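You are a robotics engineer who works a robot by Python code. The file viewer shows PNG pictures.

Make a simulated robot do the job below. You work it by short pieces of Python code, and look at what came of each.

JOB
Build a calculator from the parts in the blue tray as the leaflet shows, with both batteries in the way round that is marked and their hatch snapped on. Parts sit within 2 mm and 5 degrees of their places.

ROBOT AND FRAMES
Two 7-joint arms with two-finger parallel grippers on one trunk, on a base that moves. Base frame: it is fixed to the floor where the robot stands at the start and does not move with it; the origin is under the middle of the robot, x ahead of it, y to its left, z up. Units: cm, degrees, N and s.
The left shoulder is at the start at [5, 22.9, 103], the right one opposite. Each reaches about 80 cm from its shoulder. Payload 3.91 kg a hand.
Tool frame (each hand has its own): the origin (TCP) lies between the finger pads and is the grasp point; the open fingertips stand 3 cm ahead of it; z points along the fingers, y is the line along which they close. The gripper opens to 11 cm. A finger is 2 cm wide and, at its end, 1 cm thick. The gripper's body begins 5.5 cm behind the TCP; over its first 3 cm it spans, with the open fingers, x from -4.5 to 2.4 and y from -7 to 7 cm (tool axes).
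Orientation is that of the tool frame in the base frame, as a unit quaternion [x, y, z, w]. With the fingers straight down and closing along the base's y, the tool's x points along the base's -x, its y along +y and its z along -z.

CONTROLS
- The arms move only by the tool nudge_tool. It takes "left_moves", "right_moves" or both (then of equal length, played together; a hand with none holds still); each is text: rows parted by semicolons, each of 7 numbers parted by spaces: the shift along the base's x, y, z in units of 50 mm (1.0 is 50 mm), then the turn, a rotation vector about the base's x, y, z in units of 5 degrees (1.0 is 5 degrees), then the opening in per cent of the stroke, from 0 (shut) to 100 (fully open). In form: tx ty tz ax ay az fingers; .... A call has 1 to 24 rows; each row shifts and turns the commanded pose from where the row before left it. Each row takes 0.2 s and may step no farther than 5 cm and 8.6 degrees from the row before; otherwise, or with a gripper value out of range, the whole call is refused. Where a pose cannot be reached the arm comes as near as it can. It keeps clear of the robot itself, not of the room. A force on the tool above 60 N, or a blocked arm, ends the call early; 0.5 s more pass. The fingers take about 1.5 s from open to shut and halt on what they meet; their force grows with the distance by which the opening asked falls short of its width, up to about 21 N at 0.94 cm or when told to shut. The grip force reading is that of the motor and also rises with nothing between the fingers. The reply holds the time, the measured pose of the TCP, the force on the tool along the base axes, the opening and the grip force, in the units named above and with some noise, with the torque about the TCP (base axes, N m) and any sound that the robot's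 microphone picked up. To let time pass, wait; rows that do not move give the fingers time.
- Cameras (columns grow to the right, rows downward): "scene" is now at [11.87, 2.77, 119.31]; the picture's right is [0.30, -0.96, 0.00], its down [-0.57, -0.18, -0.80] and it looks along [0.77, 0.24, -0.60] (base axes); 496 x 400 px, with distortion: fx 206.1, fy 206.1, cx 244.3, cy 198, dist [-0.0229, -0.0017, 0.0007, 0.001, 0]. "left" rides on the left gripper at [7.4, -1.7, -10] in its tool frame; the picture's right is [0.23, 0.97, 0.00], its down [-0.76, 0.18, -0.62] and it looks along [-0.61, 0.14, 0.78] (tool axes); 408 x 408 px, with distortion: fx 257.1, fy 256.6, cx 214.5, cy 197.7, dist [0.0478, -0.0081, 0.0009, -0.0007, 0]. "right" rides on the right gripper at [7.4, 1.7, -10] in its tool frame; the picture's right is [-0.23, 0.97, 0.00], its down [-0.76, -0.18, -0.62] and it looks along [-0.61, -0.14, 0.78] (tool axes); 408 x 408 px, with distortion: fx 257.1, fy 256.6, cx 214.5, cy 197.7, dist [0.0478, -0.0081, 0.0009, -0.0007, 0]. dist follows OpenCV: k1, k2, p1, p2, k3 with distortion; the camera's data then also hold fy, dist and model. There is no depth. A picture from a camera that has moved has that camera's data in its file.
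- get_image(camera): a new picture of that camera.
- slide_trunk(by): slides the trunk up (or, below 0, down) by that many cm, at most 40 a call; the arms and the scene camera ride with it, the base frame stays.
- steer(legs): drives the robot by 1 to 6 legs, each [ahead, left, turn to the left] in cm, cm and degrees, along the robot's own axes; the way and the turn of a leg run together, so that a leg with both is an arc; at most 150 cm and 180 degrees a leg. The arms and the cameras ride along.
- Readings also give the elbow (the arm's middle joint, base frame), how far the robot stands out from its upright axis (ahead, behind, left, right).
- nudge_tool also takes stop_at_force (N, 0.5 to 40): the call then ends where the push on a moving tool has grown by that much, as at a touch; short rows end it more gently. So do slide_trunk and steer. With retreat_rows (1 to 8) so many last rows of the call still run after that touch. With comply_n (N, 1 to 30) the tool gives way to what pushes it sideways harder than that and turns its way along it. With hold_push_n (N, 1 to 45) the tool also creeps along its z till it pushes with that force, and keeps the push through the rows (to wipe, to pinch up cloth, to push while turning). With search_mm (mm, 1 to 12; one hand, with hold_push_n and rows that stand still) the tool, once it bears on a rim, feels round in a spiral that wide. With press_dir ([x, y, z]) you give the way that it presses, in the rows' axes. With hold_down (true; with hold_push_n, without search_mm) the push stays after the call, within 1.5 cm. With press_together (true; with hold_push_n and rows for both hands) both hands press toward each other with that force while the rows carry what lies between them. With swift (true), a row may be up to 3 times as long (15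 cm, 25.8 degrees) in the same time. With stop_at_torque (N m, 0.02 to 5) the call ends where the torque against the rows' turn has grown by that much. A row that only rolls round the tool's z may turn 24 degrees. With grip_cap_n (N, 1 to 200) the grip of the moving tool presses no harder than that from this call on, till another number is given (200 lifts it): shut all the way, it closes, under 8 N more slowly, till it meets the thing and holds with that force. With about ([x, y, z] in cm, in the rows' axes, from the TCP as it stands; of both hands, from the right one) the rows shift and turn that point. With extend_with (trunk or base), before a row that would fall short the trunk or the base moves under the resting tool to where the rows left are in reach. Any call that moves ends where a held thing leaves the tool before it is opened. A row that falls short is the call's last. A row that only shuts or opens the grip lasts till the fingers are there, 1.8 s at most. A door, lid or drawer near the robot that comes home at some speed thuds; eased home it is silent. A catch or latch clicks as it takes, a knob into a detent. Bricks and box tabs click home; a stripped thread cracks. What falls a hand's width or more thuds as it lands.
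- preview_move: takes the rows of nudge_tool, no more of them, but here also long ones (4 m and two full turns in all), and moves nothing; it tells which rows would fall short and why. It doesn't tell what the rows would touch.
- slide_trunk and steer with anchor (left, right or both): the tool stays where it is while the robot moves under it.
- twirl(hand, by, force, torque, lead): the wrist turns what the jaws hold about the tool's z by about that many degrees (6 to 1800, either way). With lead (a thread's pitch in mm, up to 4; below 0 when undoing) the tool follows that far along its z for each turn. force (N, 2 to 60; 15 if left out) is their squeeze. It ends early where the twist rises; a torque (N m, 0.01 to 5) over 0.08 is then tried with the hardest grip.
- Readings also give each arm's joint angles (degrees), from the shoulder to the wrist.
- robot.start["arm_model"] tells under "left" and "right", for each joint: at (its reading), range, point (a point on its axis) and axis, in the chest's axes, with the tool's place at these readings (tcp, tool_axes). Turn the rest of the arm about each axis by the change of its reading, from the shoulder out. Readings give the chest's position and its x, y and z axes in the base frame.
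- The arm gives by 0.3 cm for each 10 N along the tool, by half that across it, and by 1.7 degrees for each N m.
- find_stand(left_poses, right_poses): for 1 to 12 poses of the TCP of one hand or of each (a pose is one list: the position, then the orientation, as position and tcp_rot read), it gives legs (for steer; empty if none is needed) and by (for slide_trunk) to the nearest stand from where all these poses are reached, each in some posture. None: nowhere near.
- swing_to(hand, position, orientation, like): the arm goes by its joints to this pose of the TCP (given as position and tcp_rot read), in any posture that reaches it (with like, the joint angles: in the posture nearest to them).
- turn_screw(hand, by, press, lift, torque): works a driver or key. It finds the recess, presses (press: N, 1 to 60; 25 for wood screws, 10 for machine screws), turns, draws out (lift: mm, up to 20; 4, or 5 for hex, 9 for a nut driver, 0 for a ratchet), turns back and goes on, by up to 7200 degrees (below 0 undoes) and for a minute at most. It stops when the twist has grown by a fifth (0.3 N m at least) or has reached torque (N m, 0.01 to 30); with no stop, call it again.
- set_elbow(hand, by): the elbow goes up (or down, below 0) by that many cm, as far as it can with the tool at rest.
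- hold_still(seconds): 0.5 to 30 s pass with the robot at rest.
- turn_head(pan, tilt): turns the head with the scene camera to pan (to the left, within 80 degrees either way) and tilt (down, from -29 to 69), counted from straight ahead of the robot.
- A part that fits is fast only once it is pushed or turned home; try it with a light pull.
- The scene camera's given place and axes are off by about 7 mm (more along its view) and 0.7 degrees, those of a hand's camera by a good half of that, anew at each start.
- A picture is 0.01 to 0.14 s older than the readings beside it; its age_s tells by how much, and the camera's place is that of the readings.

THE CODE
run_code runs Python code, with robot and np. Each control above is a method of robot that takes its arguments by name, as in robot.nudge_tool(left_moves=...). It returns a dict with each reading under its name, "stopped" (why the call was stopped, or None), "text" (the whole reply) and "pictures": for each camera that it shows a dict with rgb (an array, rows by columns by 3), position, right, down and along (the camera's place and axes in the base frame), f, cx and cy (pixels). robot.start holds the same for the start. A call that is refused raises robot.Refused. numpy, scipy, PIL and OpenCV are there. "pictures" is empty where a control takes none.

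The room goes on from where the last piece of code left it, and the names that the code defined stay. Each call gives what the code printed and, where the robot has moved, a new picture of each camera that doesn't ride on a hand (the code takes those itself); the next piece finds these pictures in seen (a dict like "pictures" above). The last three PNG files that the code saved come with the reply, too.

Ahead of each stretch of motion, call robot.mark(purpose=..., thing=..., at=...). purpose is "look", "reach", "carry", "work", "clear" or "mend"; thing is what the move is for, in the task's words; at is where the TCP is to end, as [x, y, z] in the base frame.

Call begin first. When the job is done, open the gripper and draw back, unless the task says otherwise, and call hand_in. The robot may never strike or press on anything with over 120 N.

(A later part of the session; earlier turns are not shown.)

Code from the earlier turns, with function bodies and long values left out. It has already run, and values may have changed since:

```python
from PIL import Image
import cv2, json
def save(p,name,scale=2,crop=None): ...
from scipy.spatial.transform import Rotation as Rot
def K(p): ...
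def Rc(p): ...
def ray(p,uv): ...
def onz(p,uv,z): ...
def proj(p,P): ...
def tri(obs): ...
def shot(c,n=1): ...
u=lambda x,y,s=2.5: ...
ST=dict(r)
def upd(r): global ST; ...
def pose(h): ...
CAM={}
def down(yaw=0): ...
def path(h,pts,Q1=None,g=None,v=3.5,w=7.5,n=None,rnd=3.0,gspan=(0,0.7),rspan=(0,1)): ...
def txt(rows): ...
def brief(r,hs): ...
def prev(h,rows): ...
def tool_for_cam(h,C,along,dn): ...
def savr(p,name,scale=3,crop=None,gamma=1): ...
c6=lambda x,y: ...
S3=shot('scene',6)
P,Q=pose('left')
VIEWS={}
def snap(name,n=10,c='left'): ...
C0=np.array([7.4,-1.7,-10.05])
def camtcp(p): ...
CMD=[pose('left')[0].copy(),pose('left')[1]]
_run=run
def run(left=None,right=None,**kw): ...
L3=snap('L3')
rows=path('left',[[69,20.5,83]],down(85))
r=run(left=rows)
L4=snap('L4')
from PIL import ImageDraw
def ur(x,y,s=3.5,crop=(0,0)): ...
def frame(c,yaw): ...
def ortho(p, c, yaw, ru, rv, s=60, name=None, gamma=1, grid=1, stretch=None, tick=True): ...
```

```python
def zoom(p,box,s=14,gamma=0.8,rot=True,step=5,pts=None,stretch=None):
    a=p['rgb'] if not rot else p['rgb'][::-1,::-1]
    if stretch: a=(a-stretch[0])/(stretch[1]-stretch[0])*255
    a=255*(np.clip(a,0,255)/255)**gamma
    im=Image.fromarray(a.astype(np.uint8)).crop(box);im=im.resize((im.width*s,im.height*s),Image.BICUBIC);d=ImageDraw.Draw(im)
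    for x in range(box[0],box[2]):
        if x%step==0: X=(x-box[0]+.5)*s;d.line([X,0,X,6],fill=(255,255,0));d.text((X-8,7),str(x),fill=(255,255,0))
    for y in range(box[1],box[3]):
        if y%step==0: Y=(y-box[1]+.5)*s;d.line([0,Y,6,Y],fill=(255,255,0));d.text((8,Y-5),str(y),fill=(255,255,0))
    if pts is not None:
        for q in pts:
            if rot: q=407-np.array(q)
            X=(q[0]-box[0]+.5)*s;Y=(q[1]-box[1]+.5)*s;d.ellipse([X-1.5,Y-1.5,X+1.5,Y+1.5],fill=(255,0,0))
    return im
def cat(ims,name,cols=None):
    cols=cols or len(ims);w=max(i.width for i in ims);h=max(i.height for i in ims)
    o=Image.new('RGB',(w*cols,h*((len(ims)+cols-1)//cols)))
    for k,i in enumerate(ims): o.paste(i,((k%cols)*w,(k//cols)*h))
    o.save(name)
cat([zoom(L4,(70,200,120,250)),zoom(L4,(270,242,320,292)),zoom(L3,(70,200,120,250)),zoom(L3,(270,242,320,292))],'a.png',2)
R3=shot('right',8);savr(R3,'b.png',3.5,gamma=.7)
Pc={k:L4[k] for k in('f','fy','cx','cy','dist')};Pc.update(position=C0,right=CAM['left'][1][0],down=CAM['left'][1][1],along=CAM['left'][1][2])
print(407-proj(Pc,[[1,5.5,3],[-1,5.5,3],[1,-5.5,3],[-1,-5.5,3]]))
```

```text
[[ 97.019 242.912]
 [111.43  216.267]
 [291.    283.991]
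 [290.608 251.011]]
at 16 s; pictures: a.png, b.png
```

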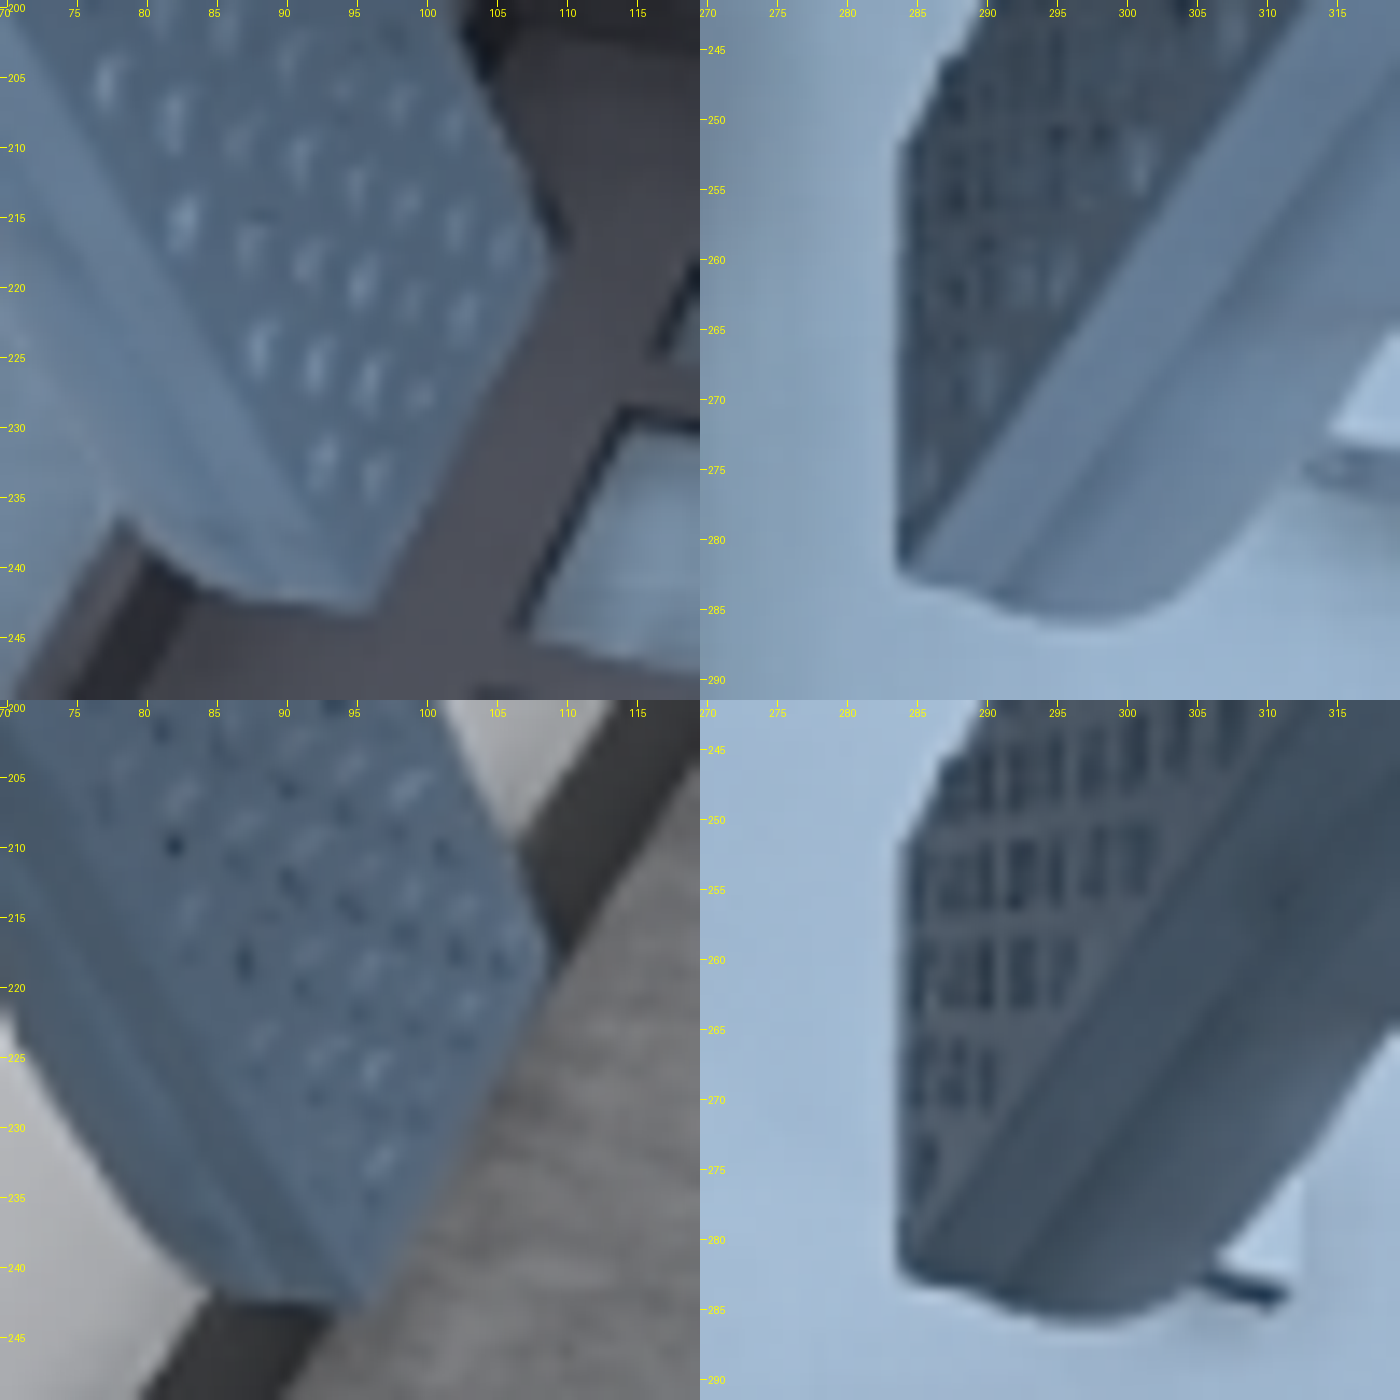

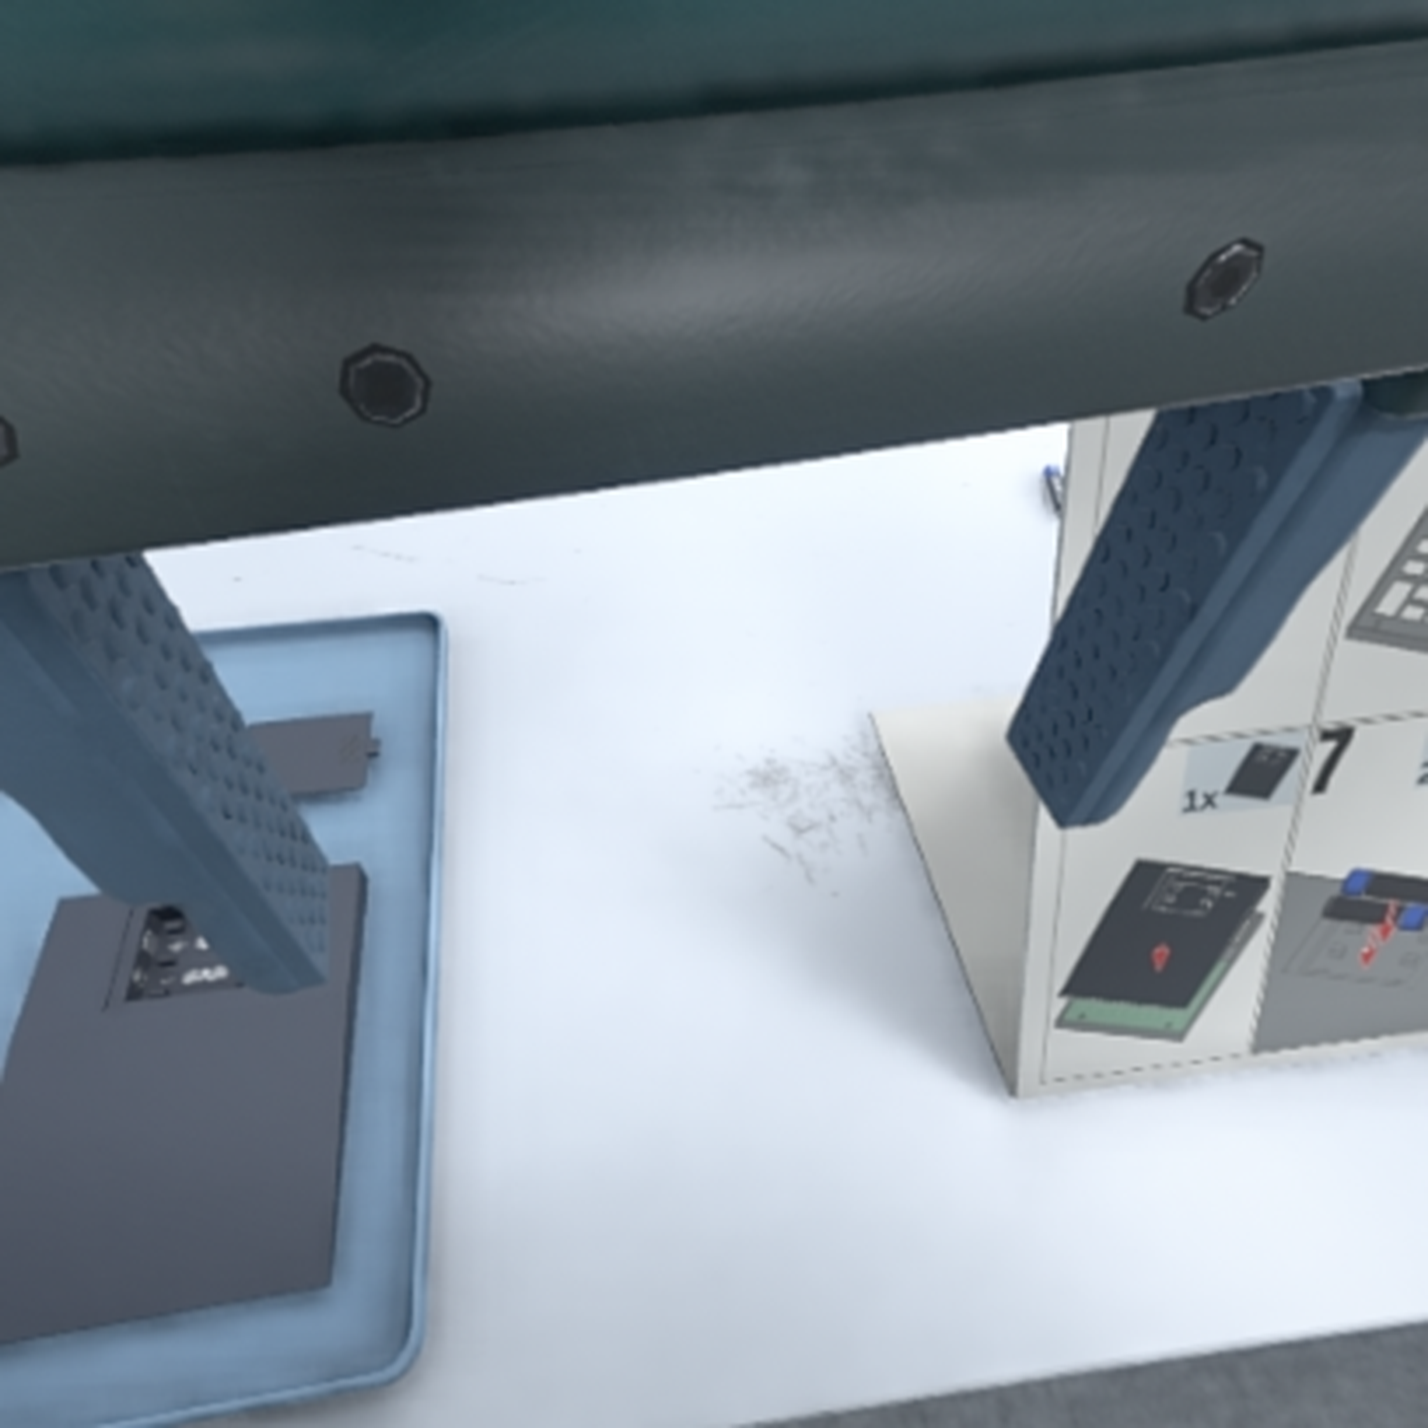

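```python
from scipy.optimize import least_squares
from scipy.ndimage import map_coordinates, gaussian_filter
a_=np.array([-7.4,1.7,0]);a_=a_/np.linalg.norm(a_)*0.6225;a_[2]=np.sqrt(1-.6225**2)
RC0=Rot.from_matrix(CAM['left'][1]).as_matrix()
INTR={k:L4[k] for k in('f','fy','cx','cy','dist')}
def toolcam(he):
    R=RC0@Rot.from_rotvec(he[3:6],degrees=True).as_matrix().T
    return dict(INTR,position=C0+he[:3],right=R[0],down=R[1],along=R[2])
def worldcam(he,P,Q,rgb=None):
    c=toolcam(he); return dict(INTR,position=P+Q.apply(c['position']),right=Q.apply(c['right']),down=Q.apply(c['down']),along=Q.apply(c['along']),rgb=rgb)
FING=[(1,1,11.01,(95.9,243.3)),(-1,1,11.01,(109.2,218.2)),(1,-1,11.01,(283.4,282.5)),(-1,-1,11.01,(283.5,252.0))]
pairs=[((1028,1093),(887,838)),((1290,1175),(852,1258)),((997,1050),(941,783)),((1350,1156),(912,1362)),((1006,1236),(686,788)),((1240,954),(1343,1299))]
def meanpose(p):
    P1,Q1=p['tcp'];P2,Q2=camtcp(p); return (P1+P2)/2,Rot.concatenate([Q1,Q2]).mean()
def res(x,usep=True):
    he=x[:6];c=toolcam(he);r=[]
    for sx,sy,w,q in FING: r+=list((407-proj(c,[sx*x[6],sy*w/2,3.0])[0]-q)/0.3)
    r+=list(he[:3]/0.4)+list(he[3:]/0.3)
    cs=[]
    for k,p in enumerate((L3,L4)):
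        P,Q=meanpose(p);e=x[7+6*k:13+6*k];cs.append(worldcam(he,P+e[:3],Rot.from_rotvec(e[3:],degrees=True)*Q));r+=list(e[:3]/0.07)+list(e[3:]/0.12)
    if usep:
      for a,b in pairs:
        X,_=tri([(cs[0],ur(*a)),(cs[1],ur(*b))]);r+=list((proj(cs[0],X)[0]-ur(*a))/0.7)+list((proj(cs[1],X)[0]-ur(*b))/0.7)
    res.cs=cs
    return np.array(r)
for up in (False,True):
    x0=np.zeros(19);x0[6]=.95
    s=least_squares(res,x0,args=(up,));print(s.x,s.cost,res(s.x,up)[:8]*.3)
    for a,b in pairs: print(tri([(res.cs[0],ur(*a)),(res.cs[1],ur(*b))]))
HE=s.x[:6].copy()
```

```text
[ 0.135 -0.263 -0.412  0.014  0.015  0.127  0.957  0.     0.     0.     0.     0.     0.     0.     0.     0.     0.     0.     0.   ] 1.1038084409383107 [-0.098 -0.096  0.09   0.084 -0.017  0.037  0.04  -0.026]
(array([73.748, 25.116, 74.903]), [1.5535967989461932, 2.2778901456509217])
(array([73.091, 16.229, 74.824]), [2.240212110784352, 3.70627035887926])
(array([74.884, 26.432, 75.559]), [1.1693856812902488, 1.8042229791714828])
(array([73.861, 14.755, 75.917]), [2.0974538763502832, 3.9139724216926597])
(array([68.748, 25.903, 74.883]), [1.5959360606190467, 1.8113372502918474])
(array([81.331, 16.836, 75.065]), [2.0540947990019096, 6.070138018961606])
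[ 0.001 -0.25  -0.492  0.046  0.596  0.167  0.953 -0.051  0.004 -0.035  0.054  0.094 -0.091  0.051 -0.004  0.035 -0.02  -0.049  0.047] 6.409276900437609 [-0.015 -0.031  0.013  0.07  -0.073 -0.008  0.054 -0.082]
(array([73.645, 25.109, 74.697]), [0.07535455587048001, 0.11037083668250099])
(array([73.001, 16.166, 74.53 ]), [0.2224077445007425, 0.3663172223822816])
(array([74.784, 26.423, 75.374]), [0.3737960439645435, 0.576209325722214])
(array([73.785, 14.682, 75.637]), [0.028430084902847215, 0.05282571243280225])
(array([68.619, 25.915, 74.654]), [0.1827170118055246, 0.20735626029775067])
(array([81.223, 16.791, 74.934]), [0.2805460687690339, 0.8295027195630145])
at 16 s; pictures: none, as the robot has not moved
```

```python
PAR={};PRI={}
def setp(pre,names,vals,sig=None):
    for i,(n,v) in enumerate(zip(names.split(),vals)):
        PAR[pre+'.'+n]=float(v)
        if sig is not None: PRI[pre+'.'+n]=(float(v),sig[i] if hasattr(sig,'__len__') else sig)
def getp(pre,names,D=None):
    D=D or PAR; return np.array([D[pre+'.'+n] for n in names.split()])
SIX='x y z a b c'
setp('he',SIX,[0]*6,[.4]*3+[.35]*3)
for n,v in zip(SIX.split(),HE): PAR['he.'+n]=v
setp('fing','a',[.955],.05)
setp('sh','x y z yaw',[64.75,21.5,74.5,-4.7],[2,2,2,5])
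setp('M','pu pv ka kb t wu wa wb su sv sa sb ou oa ob oh',[1.85,2.07,.71,.85,.16,7.48,1.06,4.64,4.9,2.85,.43,1.72,1.85,7.7,5.88,.9],.5)
setp('bd','x y z yaw',[66.6,39.2,74.7,-4.7],[2,2,2,5]);setp('M','ba bb',[4.4,5.55],.5)
setp('mt','x y z yaw',[81.6,38,74.9,-4.7],[2,2,2,5]);setp('M','ma mb',[3.8,5.3],.5)
def keyc(D):
    pu,pv=D['M.pu'],D['M.pv'];o={}
    for i in range(4):
        for j in range(5):
            if j==4 and i==1: continue
            o['k%d%d'%(i,j)]=((i-1.5)*pu+(pu/2 if (j==4 and i==0) else 0),(j-2)*pv,(pu/2 if (j==4 and i==0) else 0))
    return o
def shape(kind,D):
    g=lambda n:D['M.'+n]
    if kind=='shell':
        B={k:(u_,v_,g('ka')+e,g('kb'),-g('t'),0,'hole',1) for k,(u_,v_,e) in keyc(D).items()}
        B['win']=(g('wu'),0,g('wa'),g('wb'),-g('t'),0,'hole',1);B['sol']=(g('su'),g('sv'),g('sa'),g('sb'),-g('t'),0,'hole',1)
        B['out']=(g('ou'),0,g('oa'),g('ob'),-g('t'),g('oh'),'solid',-1);return B
    if kind=='board': return {'o':(0,0,g('ba'),g('bb'),-.12,0,'solid',-1)}
    if kind=='mat': return {'o':(0,0,g('ma'),g('mb'),0,0,'solid',1)}
    return EXTRA[kind](g)
EXTRA={}
KIND={'sh':'shell','bd':'board','mt':'mat'}
def objT(o,D=None):
    D=D or PAR
    x,y,z,yaw=getp(o,'x y z yaw',D);return np.array([x,y,z]),Rot.from_euler('ZYX',[yaw,D.get(o+'.pitch',0),D.get(o+'.roll',0)],degrees=True).as_matrix()
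def W(o,p,D=None):
    t,R=objT(o,D);return t+np.array(p,float)@R.T
NRM=[(1,0),(0,1),(-1,0),(0,-1)]
def side(b,k,top):
    cu,cv,a,bb,z0,z1=b[:6];n=NRM[k];z=z1 if top else z0
    return np.array([[cu+n[0]*a-n[1]*a*s,cv+n[1]*bb+n[0]*bb*s,z] for s in(-1,1)])
def addview(name,kind='left'):
    p=VIEWS[name];p['kind']=kind
    if kind=='left': p['base']=meanpose(p);setp(name,SIX,[0]*6,[.07]*3+[.12]*3)
    else: setp(name,SIX,[0]*6,[.5]*3+[.5]*3 if kind=='scene' else [.3]*3+[.3]*3)
def vpose(name,D=None):
    e=getp(name,SIX,D);P,Q=VIEWS[name]['base'];return P+e[:3],Rot.from_rotvec(e[3:],degrees=True)*Q
def cam(name,D=None):
    p=VIEWS[name]
    if p['kind']=='left': return worldcam(getp('he',SIX,D),*vpose(name,D),p['rgb'])
    e=getp(name,SIX,D);Q=Rot.from_rotvec(e[3:],degrees=True);R=Rot.from_matrix(Rc(p)).as_matrix()
    return dict(p,position=p['position']+e[:3],right=Q.apply(R[0]),down=Q.apply(R[1]),along=Q.apply(R[2]))
def gmask(name):
    p=VIEWS[name];m=np.zeros(p['rgb'].shape[:2],np.uint8)
    if p['kind']=='left':
        c=toolcam(getp('he',SIX));w=p['w']/2
        for s in(1,-1):
            pts=[[x,s*y,z] for x,y,z in [(sx*1.0,w+t,3.0) for sx in(1,-1) for t in(0,1.05)]+[(sx*1.15,w+t,1.3) for sx in(1,-1) for t in(0,1.6)]+[(sx*1.35,w+t,-4) for sx in(1,-1) for t in(0,1.7)]]
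            cv2.fillConvexPoly(m,cv2.convexHull(proj(c,pts).round().astype(np.int32)),1)
        cv2.fillConvexPoly(m,np.array([[407,407-143],[0,407-212],[0,407],[407,407]],np.int32),1)
    for poly in p.get('occ',[]): cv2.fillConvexPoly(m,cv2.convexHull(np.array(poly).round().astype(np.int32)),1)
    return cv2.dilate(m,np.ones((7,7),np.uint8))
MEAS={}
def measure(view,o,rng=3,only=None,chan=None,thr=3,skip=(),c=None,mask=None):
    c=c or cam(view);p=VIEWS[view];m=gmask(view) if mask is None else mask
    g=p['rgb']@np.array(chan if chan is not None else [1/3]*3);t,R=objT(o);Cl=R.T@(c['position']-t);out=[]
    for bn,b in shape(KIND[o],PAR).items():
        if only and not any(bn.startswith(x) for x in only): continue
        for k in range(4):
            if (bn,k) in skip: continue
            n=np.array(NRM[k]+(0,));S=side(b,k,True);faces=(Cl-S[0])@n>0
            top=(not faces) if b[6]=='solid' else (faces if b[6]=='hole' else True)
            S=side(b,k,top);E=proj(c,t+S@R.T);L=np.linalg.norm(E[1]-E[0])
            if L<7 or L>3000: continue
            f=np.linspace(3/L,1-3/L,max(2,int((L-6)/1.2)))[:,None];X=S[0]*(1-f)+S[1]*f
            q=proj(c,t+X@R.T);tg=proj(c,t+(X+(S[1]-S[0])*1e-3)@R.T)-q;tg/=np.linalg.norm(tg,axis=1)[:,None]
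            nn=np.c_[-tg[:,1],tg[:,0]];nn*=np.sign(((proj(c,t+(X+n*.01)@R.T)-q)*nn).sum(1))[:,None]
            cc=(t+X@R.T-c['position'])@Rc(c).T
            ok=(q[:,0]>4)&(q[:,0]<g.shape[1]-5)&(q[:,1]>4)&(q[:,1]<g.shape[0]-5)&(np.hypot(cc[:,0],cc[:,1])<1.7*cc[:,2]);q=q[ok];nn=nn[ok]
            if not len(q): continue
            ok=m[q[:,1].round().astype(int),q[:,0].round().astype(int)]==0;q=q[ok];nn=nn[ok]
            if len(q)<2: continue
            ss=np.arange(-rng,rng+.01,.1);G=lambda d:map_coordinates(g,[q[:,1,None]+nn[:,1,None]*(ss+d),q[:,0,None]+nn[:,0,None]*(ss+d)],order=3,mode='nearest')
            gr=(G(-.6)-G(.6))*b[7];i=gr.argmax(1);ok=(i>0)&(i<len(ss)-1)&(gr.max(1)>thr)
            if ok.sum()<2: continue
            q=(q+nn*ss[i][:,None])[ok]
            nrm=cv2.undistortPoints(q.reshape(-1,1,2),K(c),np.array(c['dist'])).reshape(-1,2)
            out.append((bn,k,top,np.c_[nrm,np.ones(len(q))],q))
    MEAS[(view,o)]=out
def edgeres(view,o,D,c=None):
    c=c or cam(view,D);t,R=objT(o,D);B=shape(KIND[o],D);A=Rc(c)@R;t0=Rc(c)@(t-c['position']);ms=MEAS[(view,o)]
    if not ms: return []
    S=np.array([side(B[m[0]],m[1],m[2]) for m in ms])@A.T+t0;l=np.cross(S[:,0],S[:,1]);l*=c['f']/np.hypot(l[:,0],l[:,1])[:,None]
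    return [m[3]@li for m,li in zip(ms,l)]
XRES=[]
def solve(free,keys=None,verbose=True,extra=None):
    names=[n for n in PAR if any(n==f or n.startswith(f+'.') for f in free)]
    keys=list(MEAS) if keys is None else keys
    def f(x):
        D=dict(PAR);D.update(zip(names,x));r=[[(D[n]-PRI[n][0])/PRI[n][1] for n in names if n in PRI]];cs={}
        for v,o in keys:
            if v not in cs: cs[v]=cam(v,D)
            for e in edgeres(v,o,D,cs[v]):
                e=e/np.sqrt(np.sqrt(1+(e/.4)**2));r.append(e/np.sqrt(.3**2+len(e)*.15**2))
        if 'he' in free:
            c=toolcam(getp('he',SIX,D))
            for sx,sy,w,q in FING: r.append((407-proj(c,[sx*D['fing.a'],sy*w/2,3.0])[0]-q)/0.3)
        for fn in XRES+(extra or []): r.append(np.ravel(fn(D)))
        return np.concatenate(r)
    s=least_squares(f,[PAR[n] for n in names],method='lm',max_nfev=15*len(names));PAR.update(zip(names,s.x))
    sd=np.sqrt(np.diag(np.linalg.pinv(s.jac.T@s.jac)));solve.sd=dict(zip(names,sd))
    if verbose:
        for fr in free: print(fr,' '.join('%s=%.3f(%.3f)'%(n.split('.')[1],PAR[n],solve.sd[n]) for n in names if n==fr or n.startswith(fr+'.')))
        print({k:round(float(np.median(np.abs(np.concatenate(edgeres(*k,PAR))))),2) for k in keys if MEAS[k]})
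def overlay(view,objs,name,s=3,gamma=.8,crop=None,meas=True):
    c=cam(view);rot=VIEWS[view]['kind']!='scene';a=255*(np.clip(c['rgb'],0,255)/255)**gamma
    H,Wd=a.shape[:2];a=a[::-1,::-1] if rot else a;crop=crop or (0,0,Wd,H)
    im=Image.fromarray(a.astype(np.uint8)).crop(crop);im=im.resize((int(im.width*s),int(im.height*s)),Image.BICUBIC);d=ImageDraw.Draw(im)
    T=lambda q:((407-q if rot else q)+.5-np.array(crop[:2]))*s
    for o in objs:
        for b in shape(KIND[o],PAR).values():
            for k in range(4):
                S=side(b,k,True);f=np.linspace(0,1,6)[:,None];d.line([tuple(x) for x in T(proj(c,W(o,S[0]*(1-f)+S[1]*f)))],fill=(255,255,0))
        if meas:
          for m in MEAS.get((view,o),[]):
            for x in T(m[4]): d.ellipse([x[0]-1,x[1]-1,x[0]+1,x[1]+1],fill=(255,0,0))
    if name: im.save(name)
    return im
addview('L3');addview('L4');addview('S3','scene')
c=cam('L4');print(onz(c,[ur(686,788),ur(598,1120),ur(237,1130),ur(434,738)],74.5), onz(c,[ur(941,783),ur(912,1358),ur(85,1141),ur(362,682)],75.4))
c=cam('L3');print(onz(c,[ur(544,1053),ur(824,1150),ur(435,1326)],74.7),onz(c,[ur(667,768),ur(886,826),ur(857,973),ur(611,902)],75.1))
overlay('L4',['sh'],'a.png');overlay('L3',['sh','bd','mt'],'b.png');overlay('S3',['sh','bd','mt'],'c.png',5,crop=(110,100,380,250));
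```

```text
[[68.573 26.013 74.5  ]
 [67.892 17.821 74.5  ]
 [60.896 16.717 74.5  ]
 [61.717 26.7   74.5  ]] [[74.764 26.396 75.4  ]
 [73.761 14.755 75.4  ]
 [58.665 16.021 75.4  ]
 [59.664 27.616 75.4  ]]
[[70.932 43.402 74.7  ]
 [69.95  32.3   74.7  ]
 [61.769 44.063 74.7  ]] [[85.122 41.859 75.1  ]
 [84.221 31.324 75.1  ]
 [76.835 31.865 75.1  ]
 [77.62  42.546 75.1  ]]
at 16 s; pictures: a.png, b.png, c.png
```

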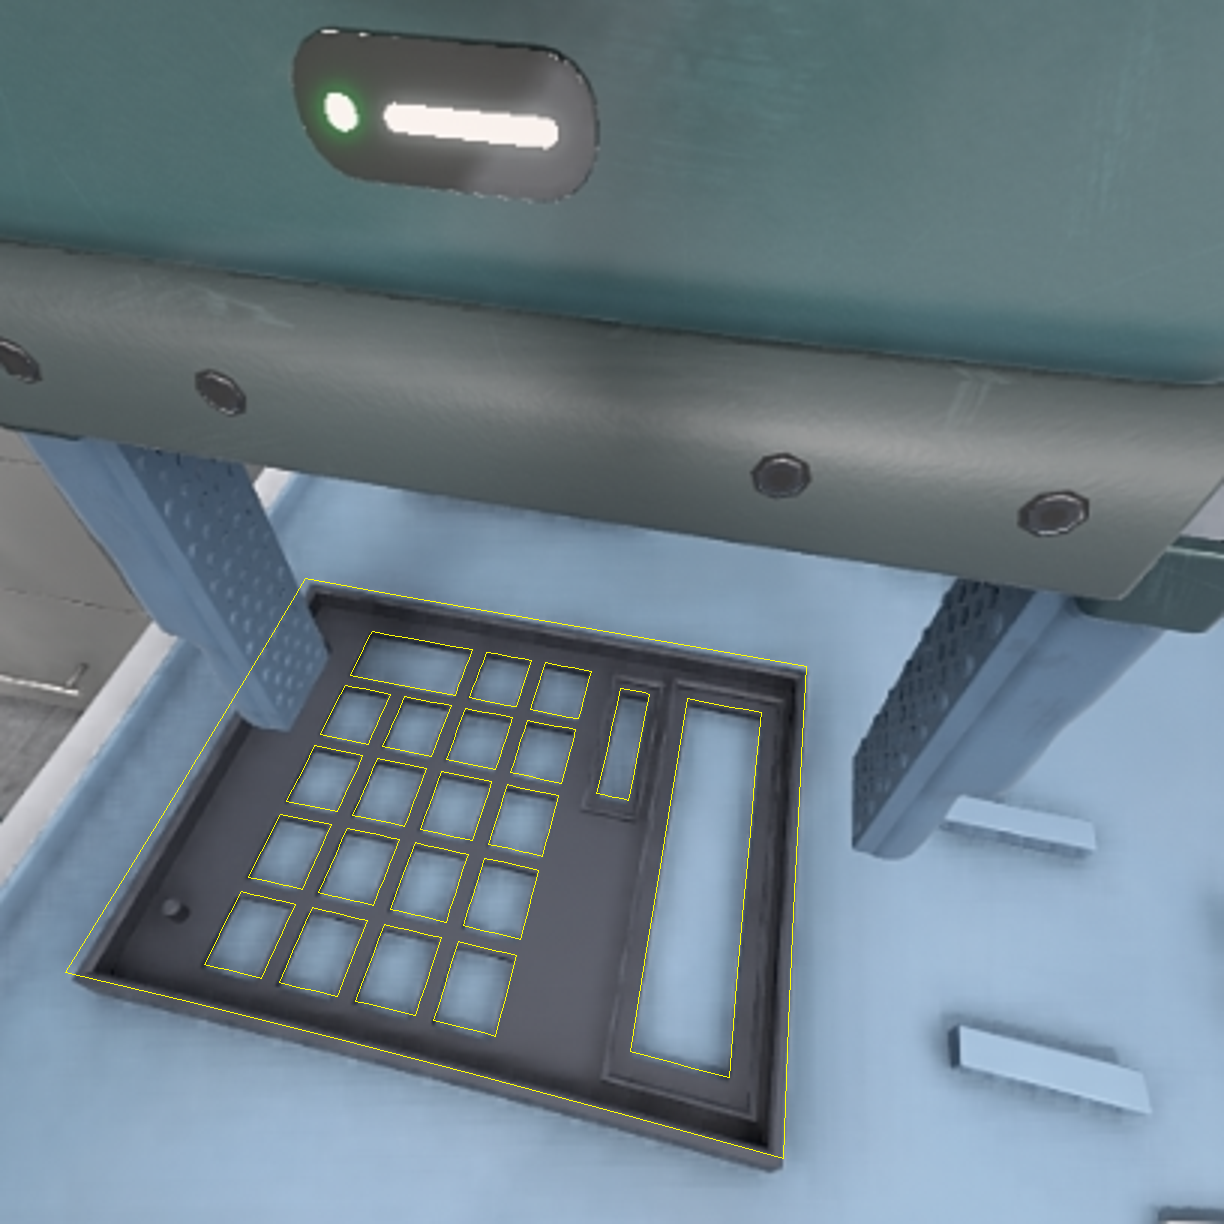

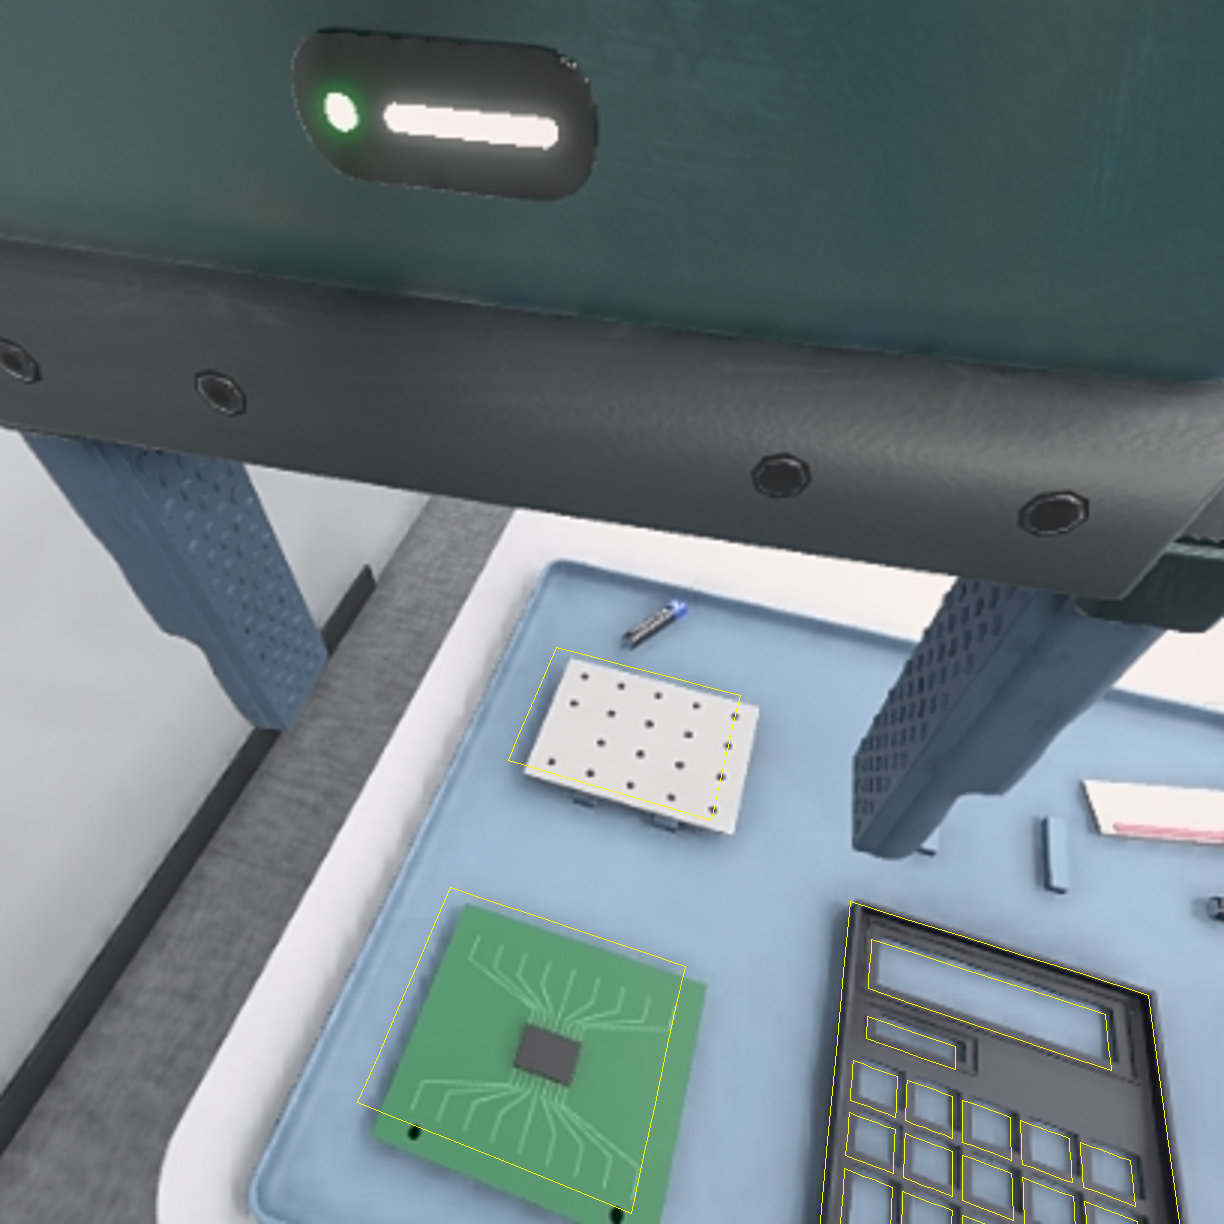

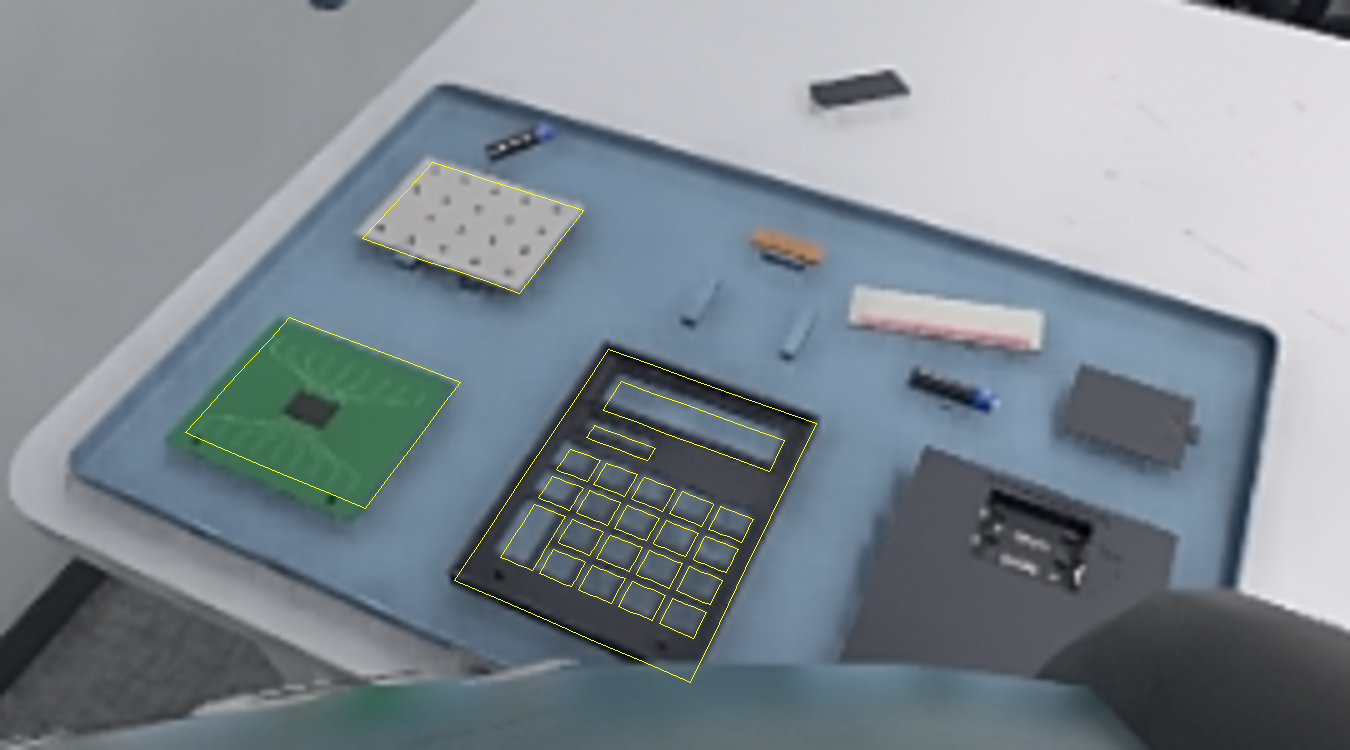

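```python
s5=lambda x,y:((x+.5)/5-.5+110,(y+.5)/5-.5+100)
PAR['M.oa']=7.57;PAR['M.ou']=1.98;PAR['M.ob']=5.83
VIEWS['S3']['occ']=[[(0,240),(220,230),(496,230),(496,400),(0,400)],[(315,235),(345,215),(400,225),(400,260)]]
import time;t0=time.time()
for it in range(2):
    for v in('L3','L4','S3'): measure(v,'sh',3 if it==0 else 1.5,only=None if v!='S3' else ['win','out','k'])
    solve(['he','fing','sh','L3','L4','S3']+['M.'+n for n in 'pu pv ka kb t wu wa wb su sv sa sb ou oa ob oh'.split()],verbose=it==1)
print(time.time()-t0)
for a,b in [((544,1053),(280,317)),((824,1150),(461,385)),((435,1326),(165,439)),((667,768),(426,157)),((886,826),(585,208)),((857,973),(518,295)),((611,902),(354,235))]:
    print(tri([(cam('L3'),ur(*a)),(cam('S3'),s5(*b))]))
print('rib',tri([(cam('L3'),ur(1240,954)),(cam('L4'),ur(1343,1299))]))
print('disp',tri([(cam('L3'),ur(1264,910)),(cam('S3'),s5(854,286))]),tri([(cam('L3'),ur(1286,975)),(cam('S3'),s5(848,325))]))
```

```text
he x=0.009(0.040) y=-0.270(0.047) z=-0.489(0.029) a=-0.022(0.133) b=0.565(0.148) c=0.162(0.113)
fing a=0.954(0.010)
sh x=64.800(0.062) y=21.490(0.057) z=74.450(0.114) yaw=-4.944(0.137)
L3 x=-0.111(0.060) y=-0.037(0.066) z=0.037(0.064) a=0.005(0.106) b=0.176(0.110) c=-0.007(0.092)
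L4 x=0.103(0.060) y=0.032(0.066) z=-0.009(0.064) a=0.093(0.109) b=0.007(0.108) c=-0.074(0.093)
S3 x=0.425(0.222) y=0.267(0.316) z=-1.420(0.307) a=-0.147(0.359) b=-0.135(0.334) c=-0.253(0.284)
M.pu pu=1.866(0.008)
M.pv pv=2.086(0.008)
M.ka ka=0.687(0.005)
M.kb kb=0.843(0.006)
M.t t=0.194(0.025)
M.wu wu=7.569(0.029)
M.wa wa=1.048(0.009)
M.wb wb=4.417(0.020)
M.su su=4.955(0.020)
M.sv sv=2.824(0.022)
M.sa sa=0.396(0.009)
M.sb sb=1.684(0.020)
M.ou ou=2.062(0.014)
M.oa oa=7.492(0.033)
M.ob ob=5.657(0.023)
M.oh oh=1.163(0.030)
{('L3', 'sh'): 0.21, ('L4', 'sh'): 0.11, ('S3', 'sh'): 0.3}
4.590926170349121
(array([70.597, 43.306, 75.198]), [0.2371929407403331, 0.11696482486299013])
(array([69.734, 32.291, 75.004]), [0.3133067115109962, 0.15492227185064092])
(array([61.526, 43.906, 75.515]), [0.5646216462652219, 0.23995094139728274])
(array([84.411, 41.75 , 75.781]), [0.36712375674704034, 0.20525115146574988])
(array([83.841, 31.353, 75.368]), [0.10483601247252876, 0.05874358064935066])
(array([76.363, 31.975, 75.393]), [1.2192928817400812, 0.6453314004516109])
(array([77.146, 42.462, 75.629]), [0.3969608369235668, 0.20943772916791442])
rib (array([81.157, 16.787, 75.019]), [0.25275984300546867, 0.7519225985246157])
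disp (array([83.689, 15.394, 74.753]), [0.12829297512896587, 0.07033356890650717]) (array([80.845, 14.98 , 74.668]), [0.19312057357007903, 0.10398153790107854])
at 16 s; pictures: none, as the robot has not moved
```

```python
X=onz(cam('S3'),[s5(854,286),s5(848,325),s5(1040,350),s5(1044,310)],74.7);print(X,X.mean(0),np.degrees(np.arctan2(*(X[0]+X[1]-X[2]-X[3])[[1,0]])))
setp('bd','x y z yaw',[65.65,38.1,75.2,-4.7],[2,2,2,5]);setp('M','ba bb',[4.55,5.52],.5)
setp('mt','x y z yaw',[80.45,36.9,75.55,-4.7],[2,2,2,5]);setp('M','ma mb',[3.7,5.25],.5)
# best estimate of the true tool pose, carried along by the rows
EST=list(vpose('L4'));print(EST[0],CMD[0])
_pose=pose
def plan(pts,Q=None,**kw):
    global pose
    pose=lambda h:(EST[0].copy(),EST[1])
    try: return path('left',pts,Q,**kw)
    finally: pose=_pose
def do(rows,**kw):
    c0=(CMD[0].copy(),CMD[1]);r=run(left=rows,**kw)
    if r['stopped'] or 'hold_push_n' in kw: EST[0],EST[1]=pose('left')
    else: EST[0]=EST[0]+CMD[0]-c0[0];EST[1]=CMD[1]*c0[1].inv()*EST[1]
    return r
rows=plan([[83.3,10.3,81.5]],down(100),g=42);prev('left',rows)
robot.mark(purpose="reach",thing="display",at=[83.3,10.3,77.4])
r=do(rows)
snap('L5');addview('L5');savr(VIEWS['L5'],'a.png',3.5)
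```

```text
[[83.72  15.406 74.7  ]
 [80.779 14.986 74.7  ]
 [82.538  5.09  74.7  ]
 [85.522  5.321 74.7  ]] [83.14  10.201 74.7  ] 100.10578412439291
[68.94  20.632 82.926] [69.  20.5 83. ]
left hand would fall short: row 2, 3, 4, 5, 6, 7 (row 2: joint 1, 2 at its end (1 is at the shoulder); short by 2.7 cm and 2.0 degrees; another posture of the arm reaches the last pose; with extend_with the robot looks for a place from which the rows are in reach)
left P [69.77 19.93 82.86] ypr [86.2 -0.1  0.1] F [0.4, -1.1, 0.4] T [-0.01, 0.01, 0.0] w 8.39 gf 0.0 q [-66.3, 146.8, 60.9, 116.9, 101.6, -67.9, 162.3] elb [61.24, 46.27, 112.82]
t 16.5 stopped: None {'left hand out of reach, approached as far as the arm can': 'row 2 (row 2: joint 1, 2 at its end (1 is at the shoulder); short by 2.7 cm and 2.0 degrees)', "left joints allow a turn about the tool's z of": [330.0, -10.0]}
L5 cam in tool [ 7.435 -1.754 -9.983] read-cmd [-13.59    9.762   1.286] camtcp-cmd [-13.554   9.733   1.228] rot [  0.353   0.34  -13.682]
at 16 s; pictures: scene, a.png
```

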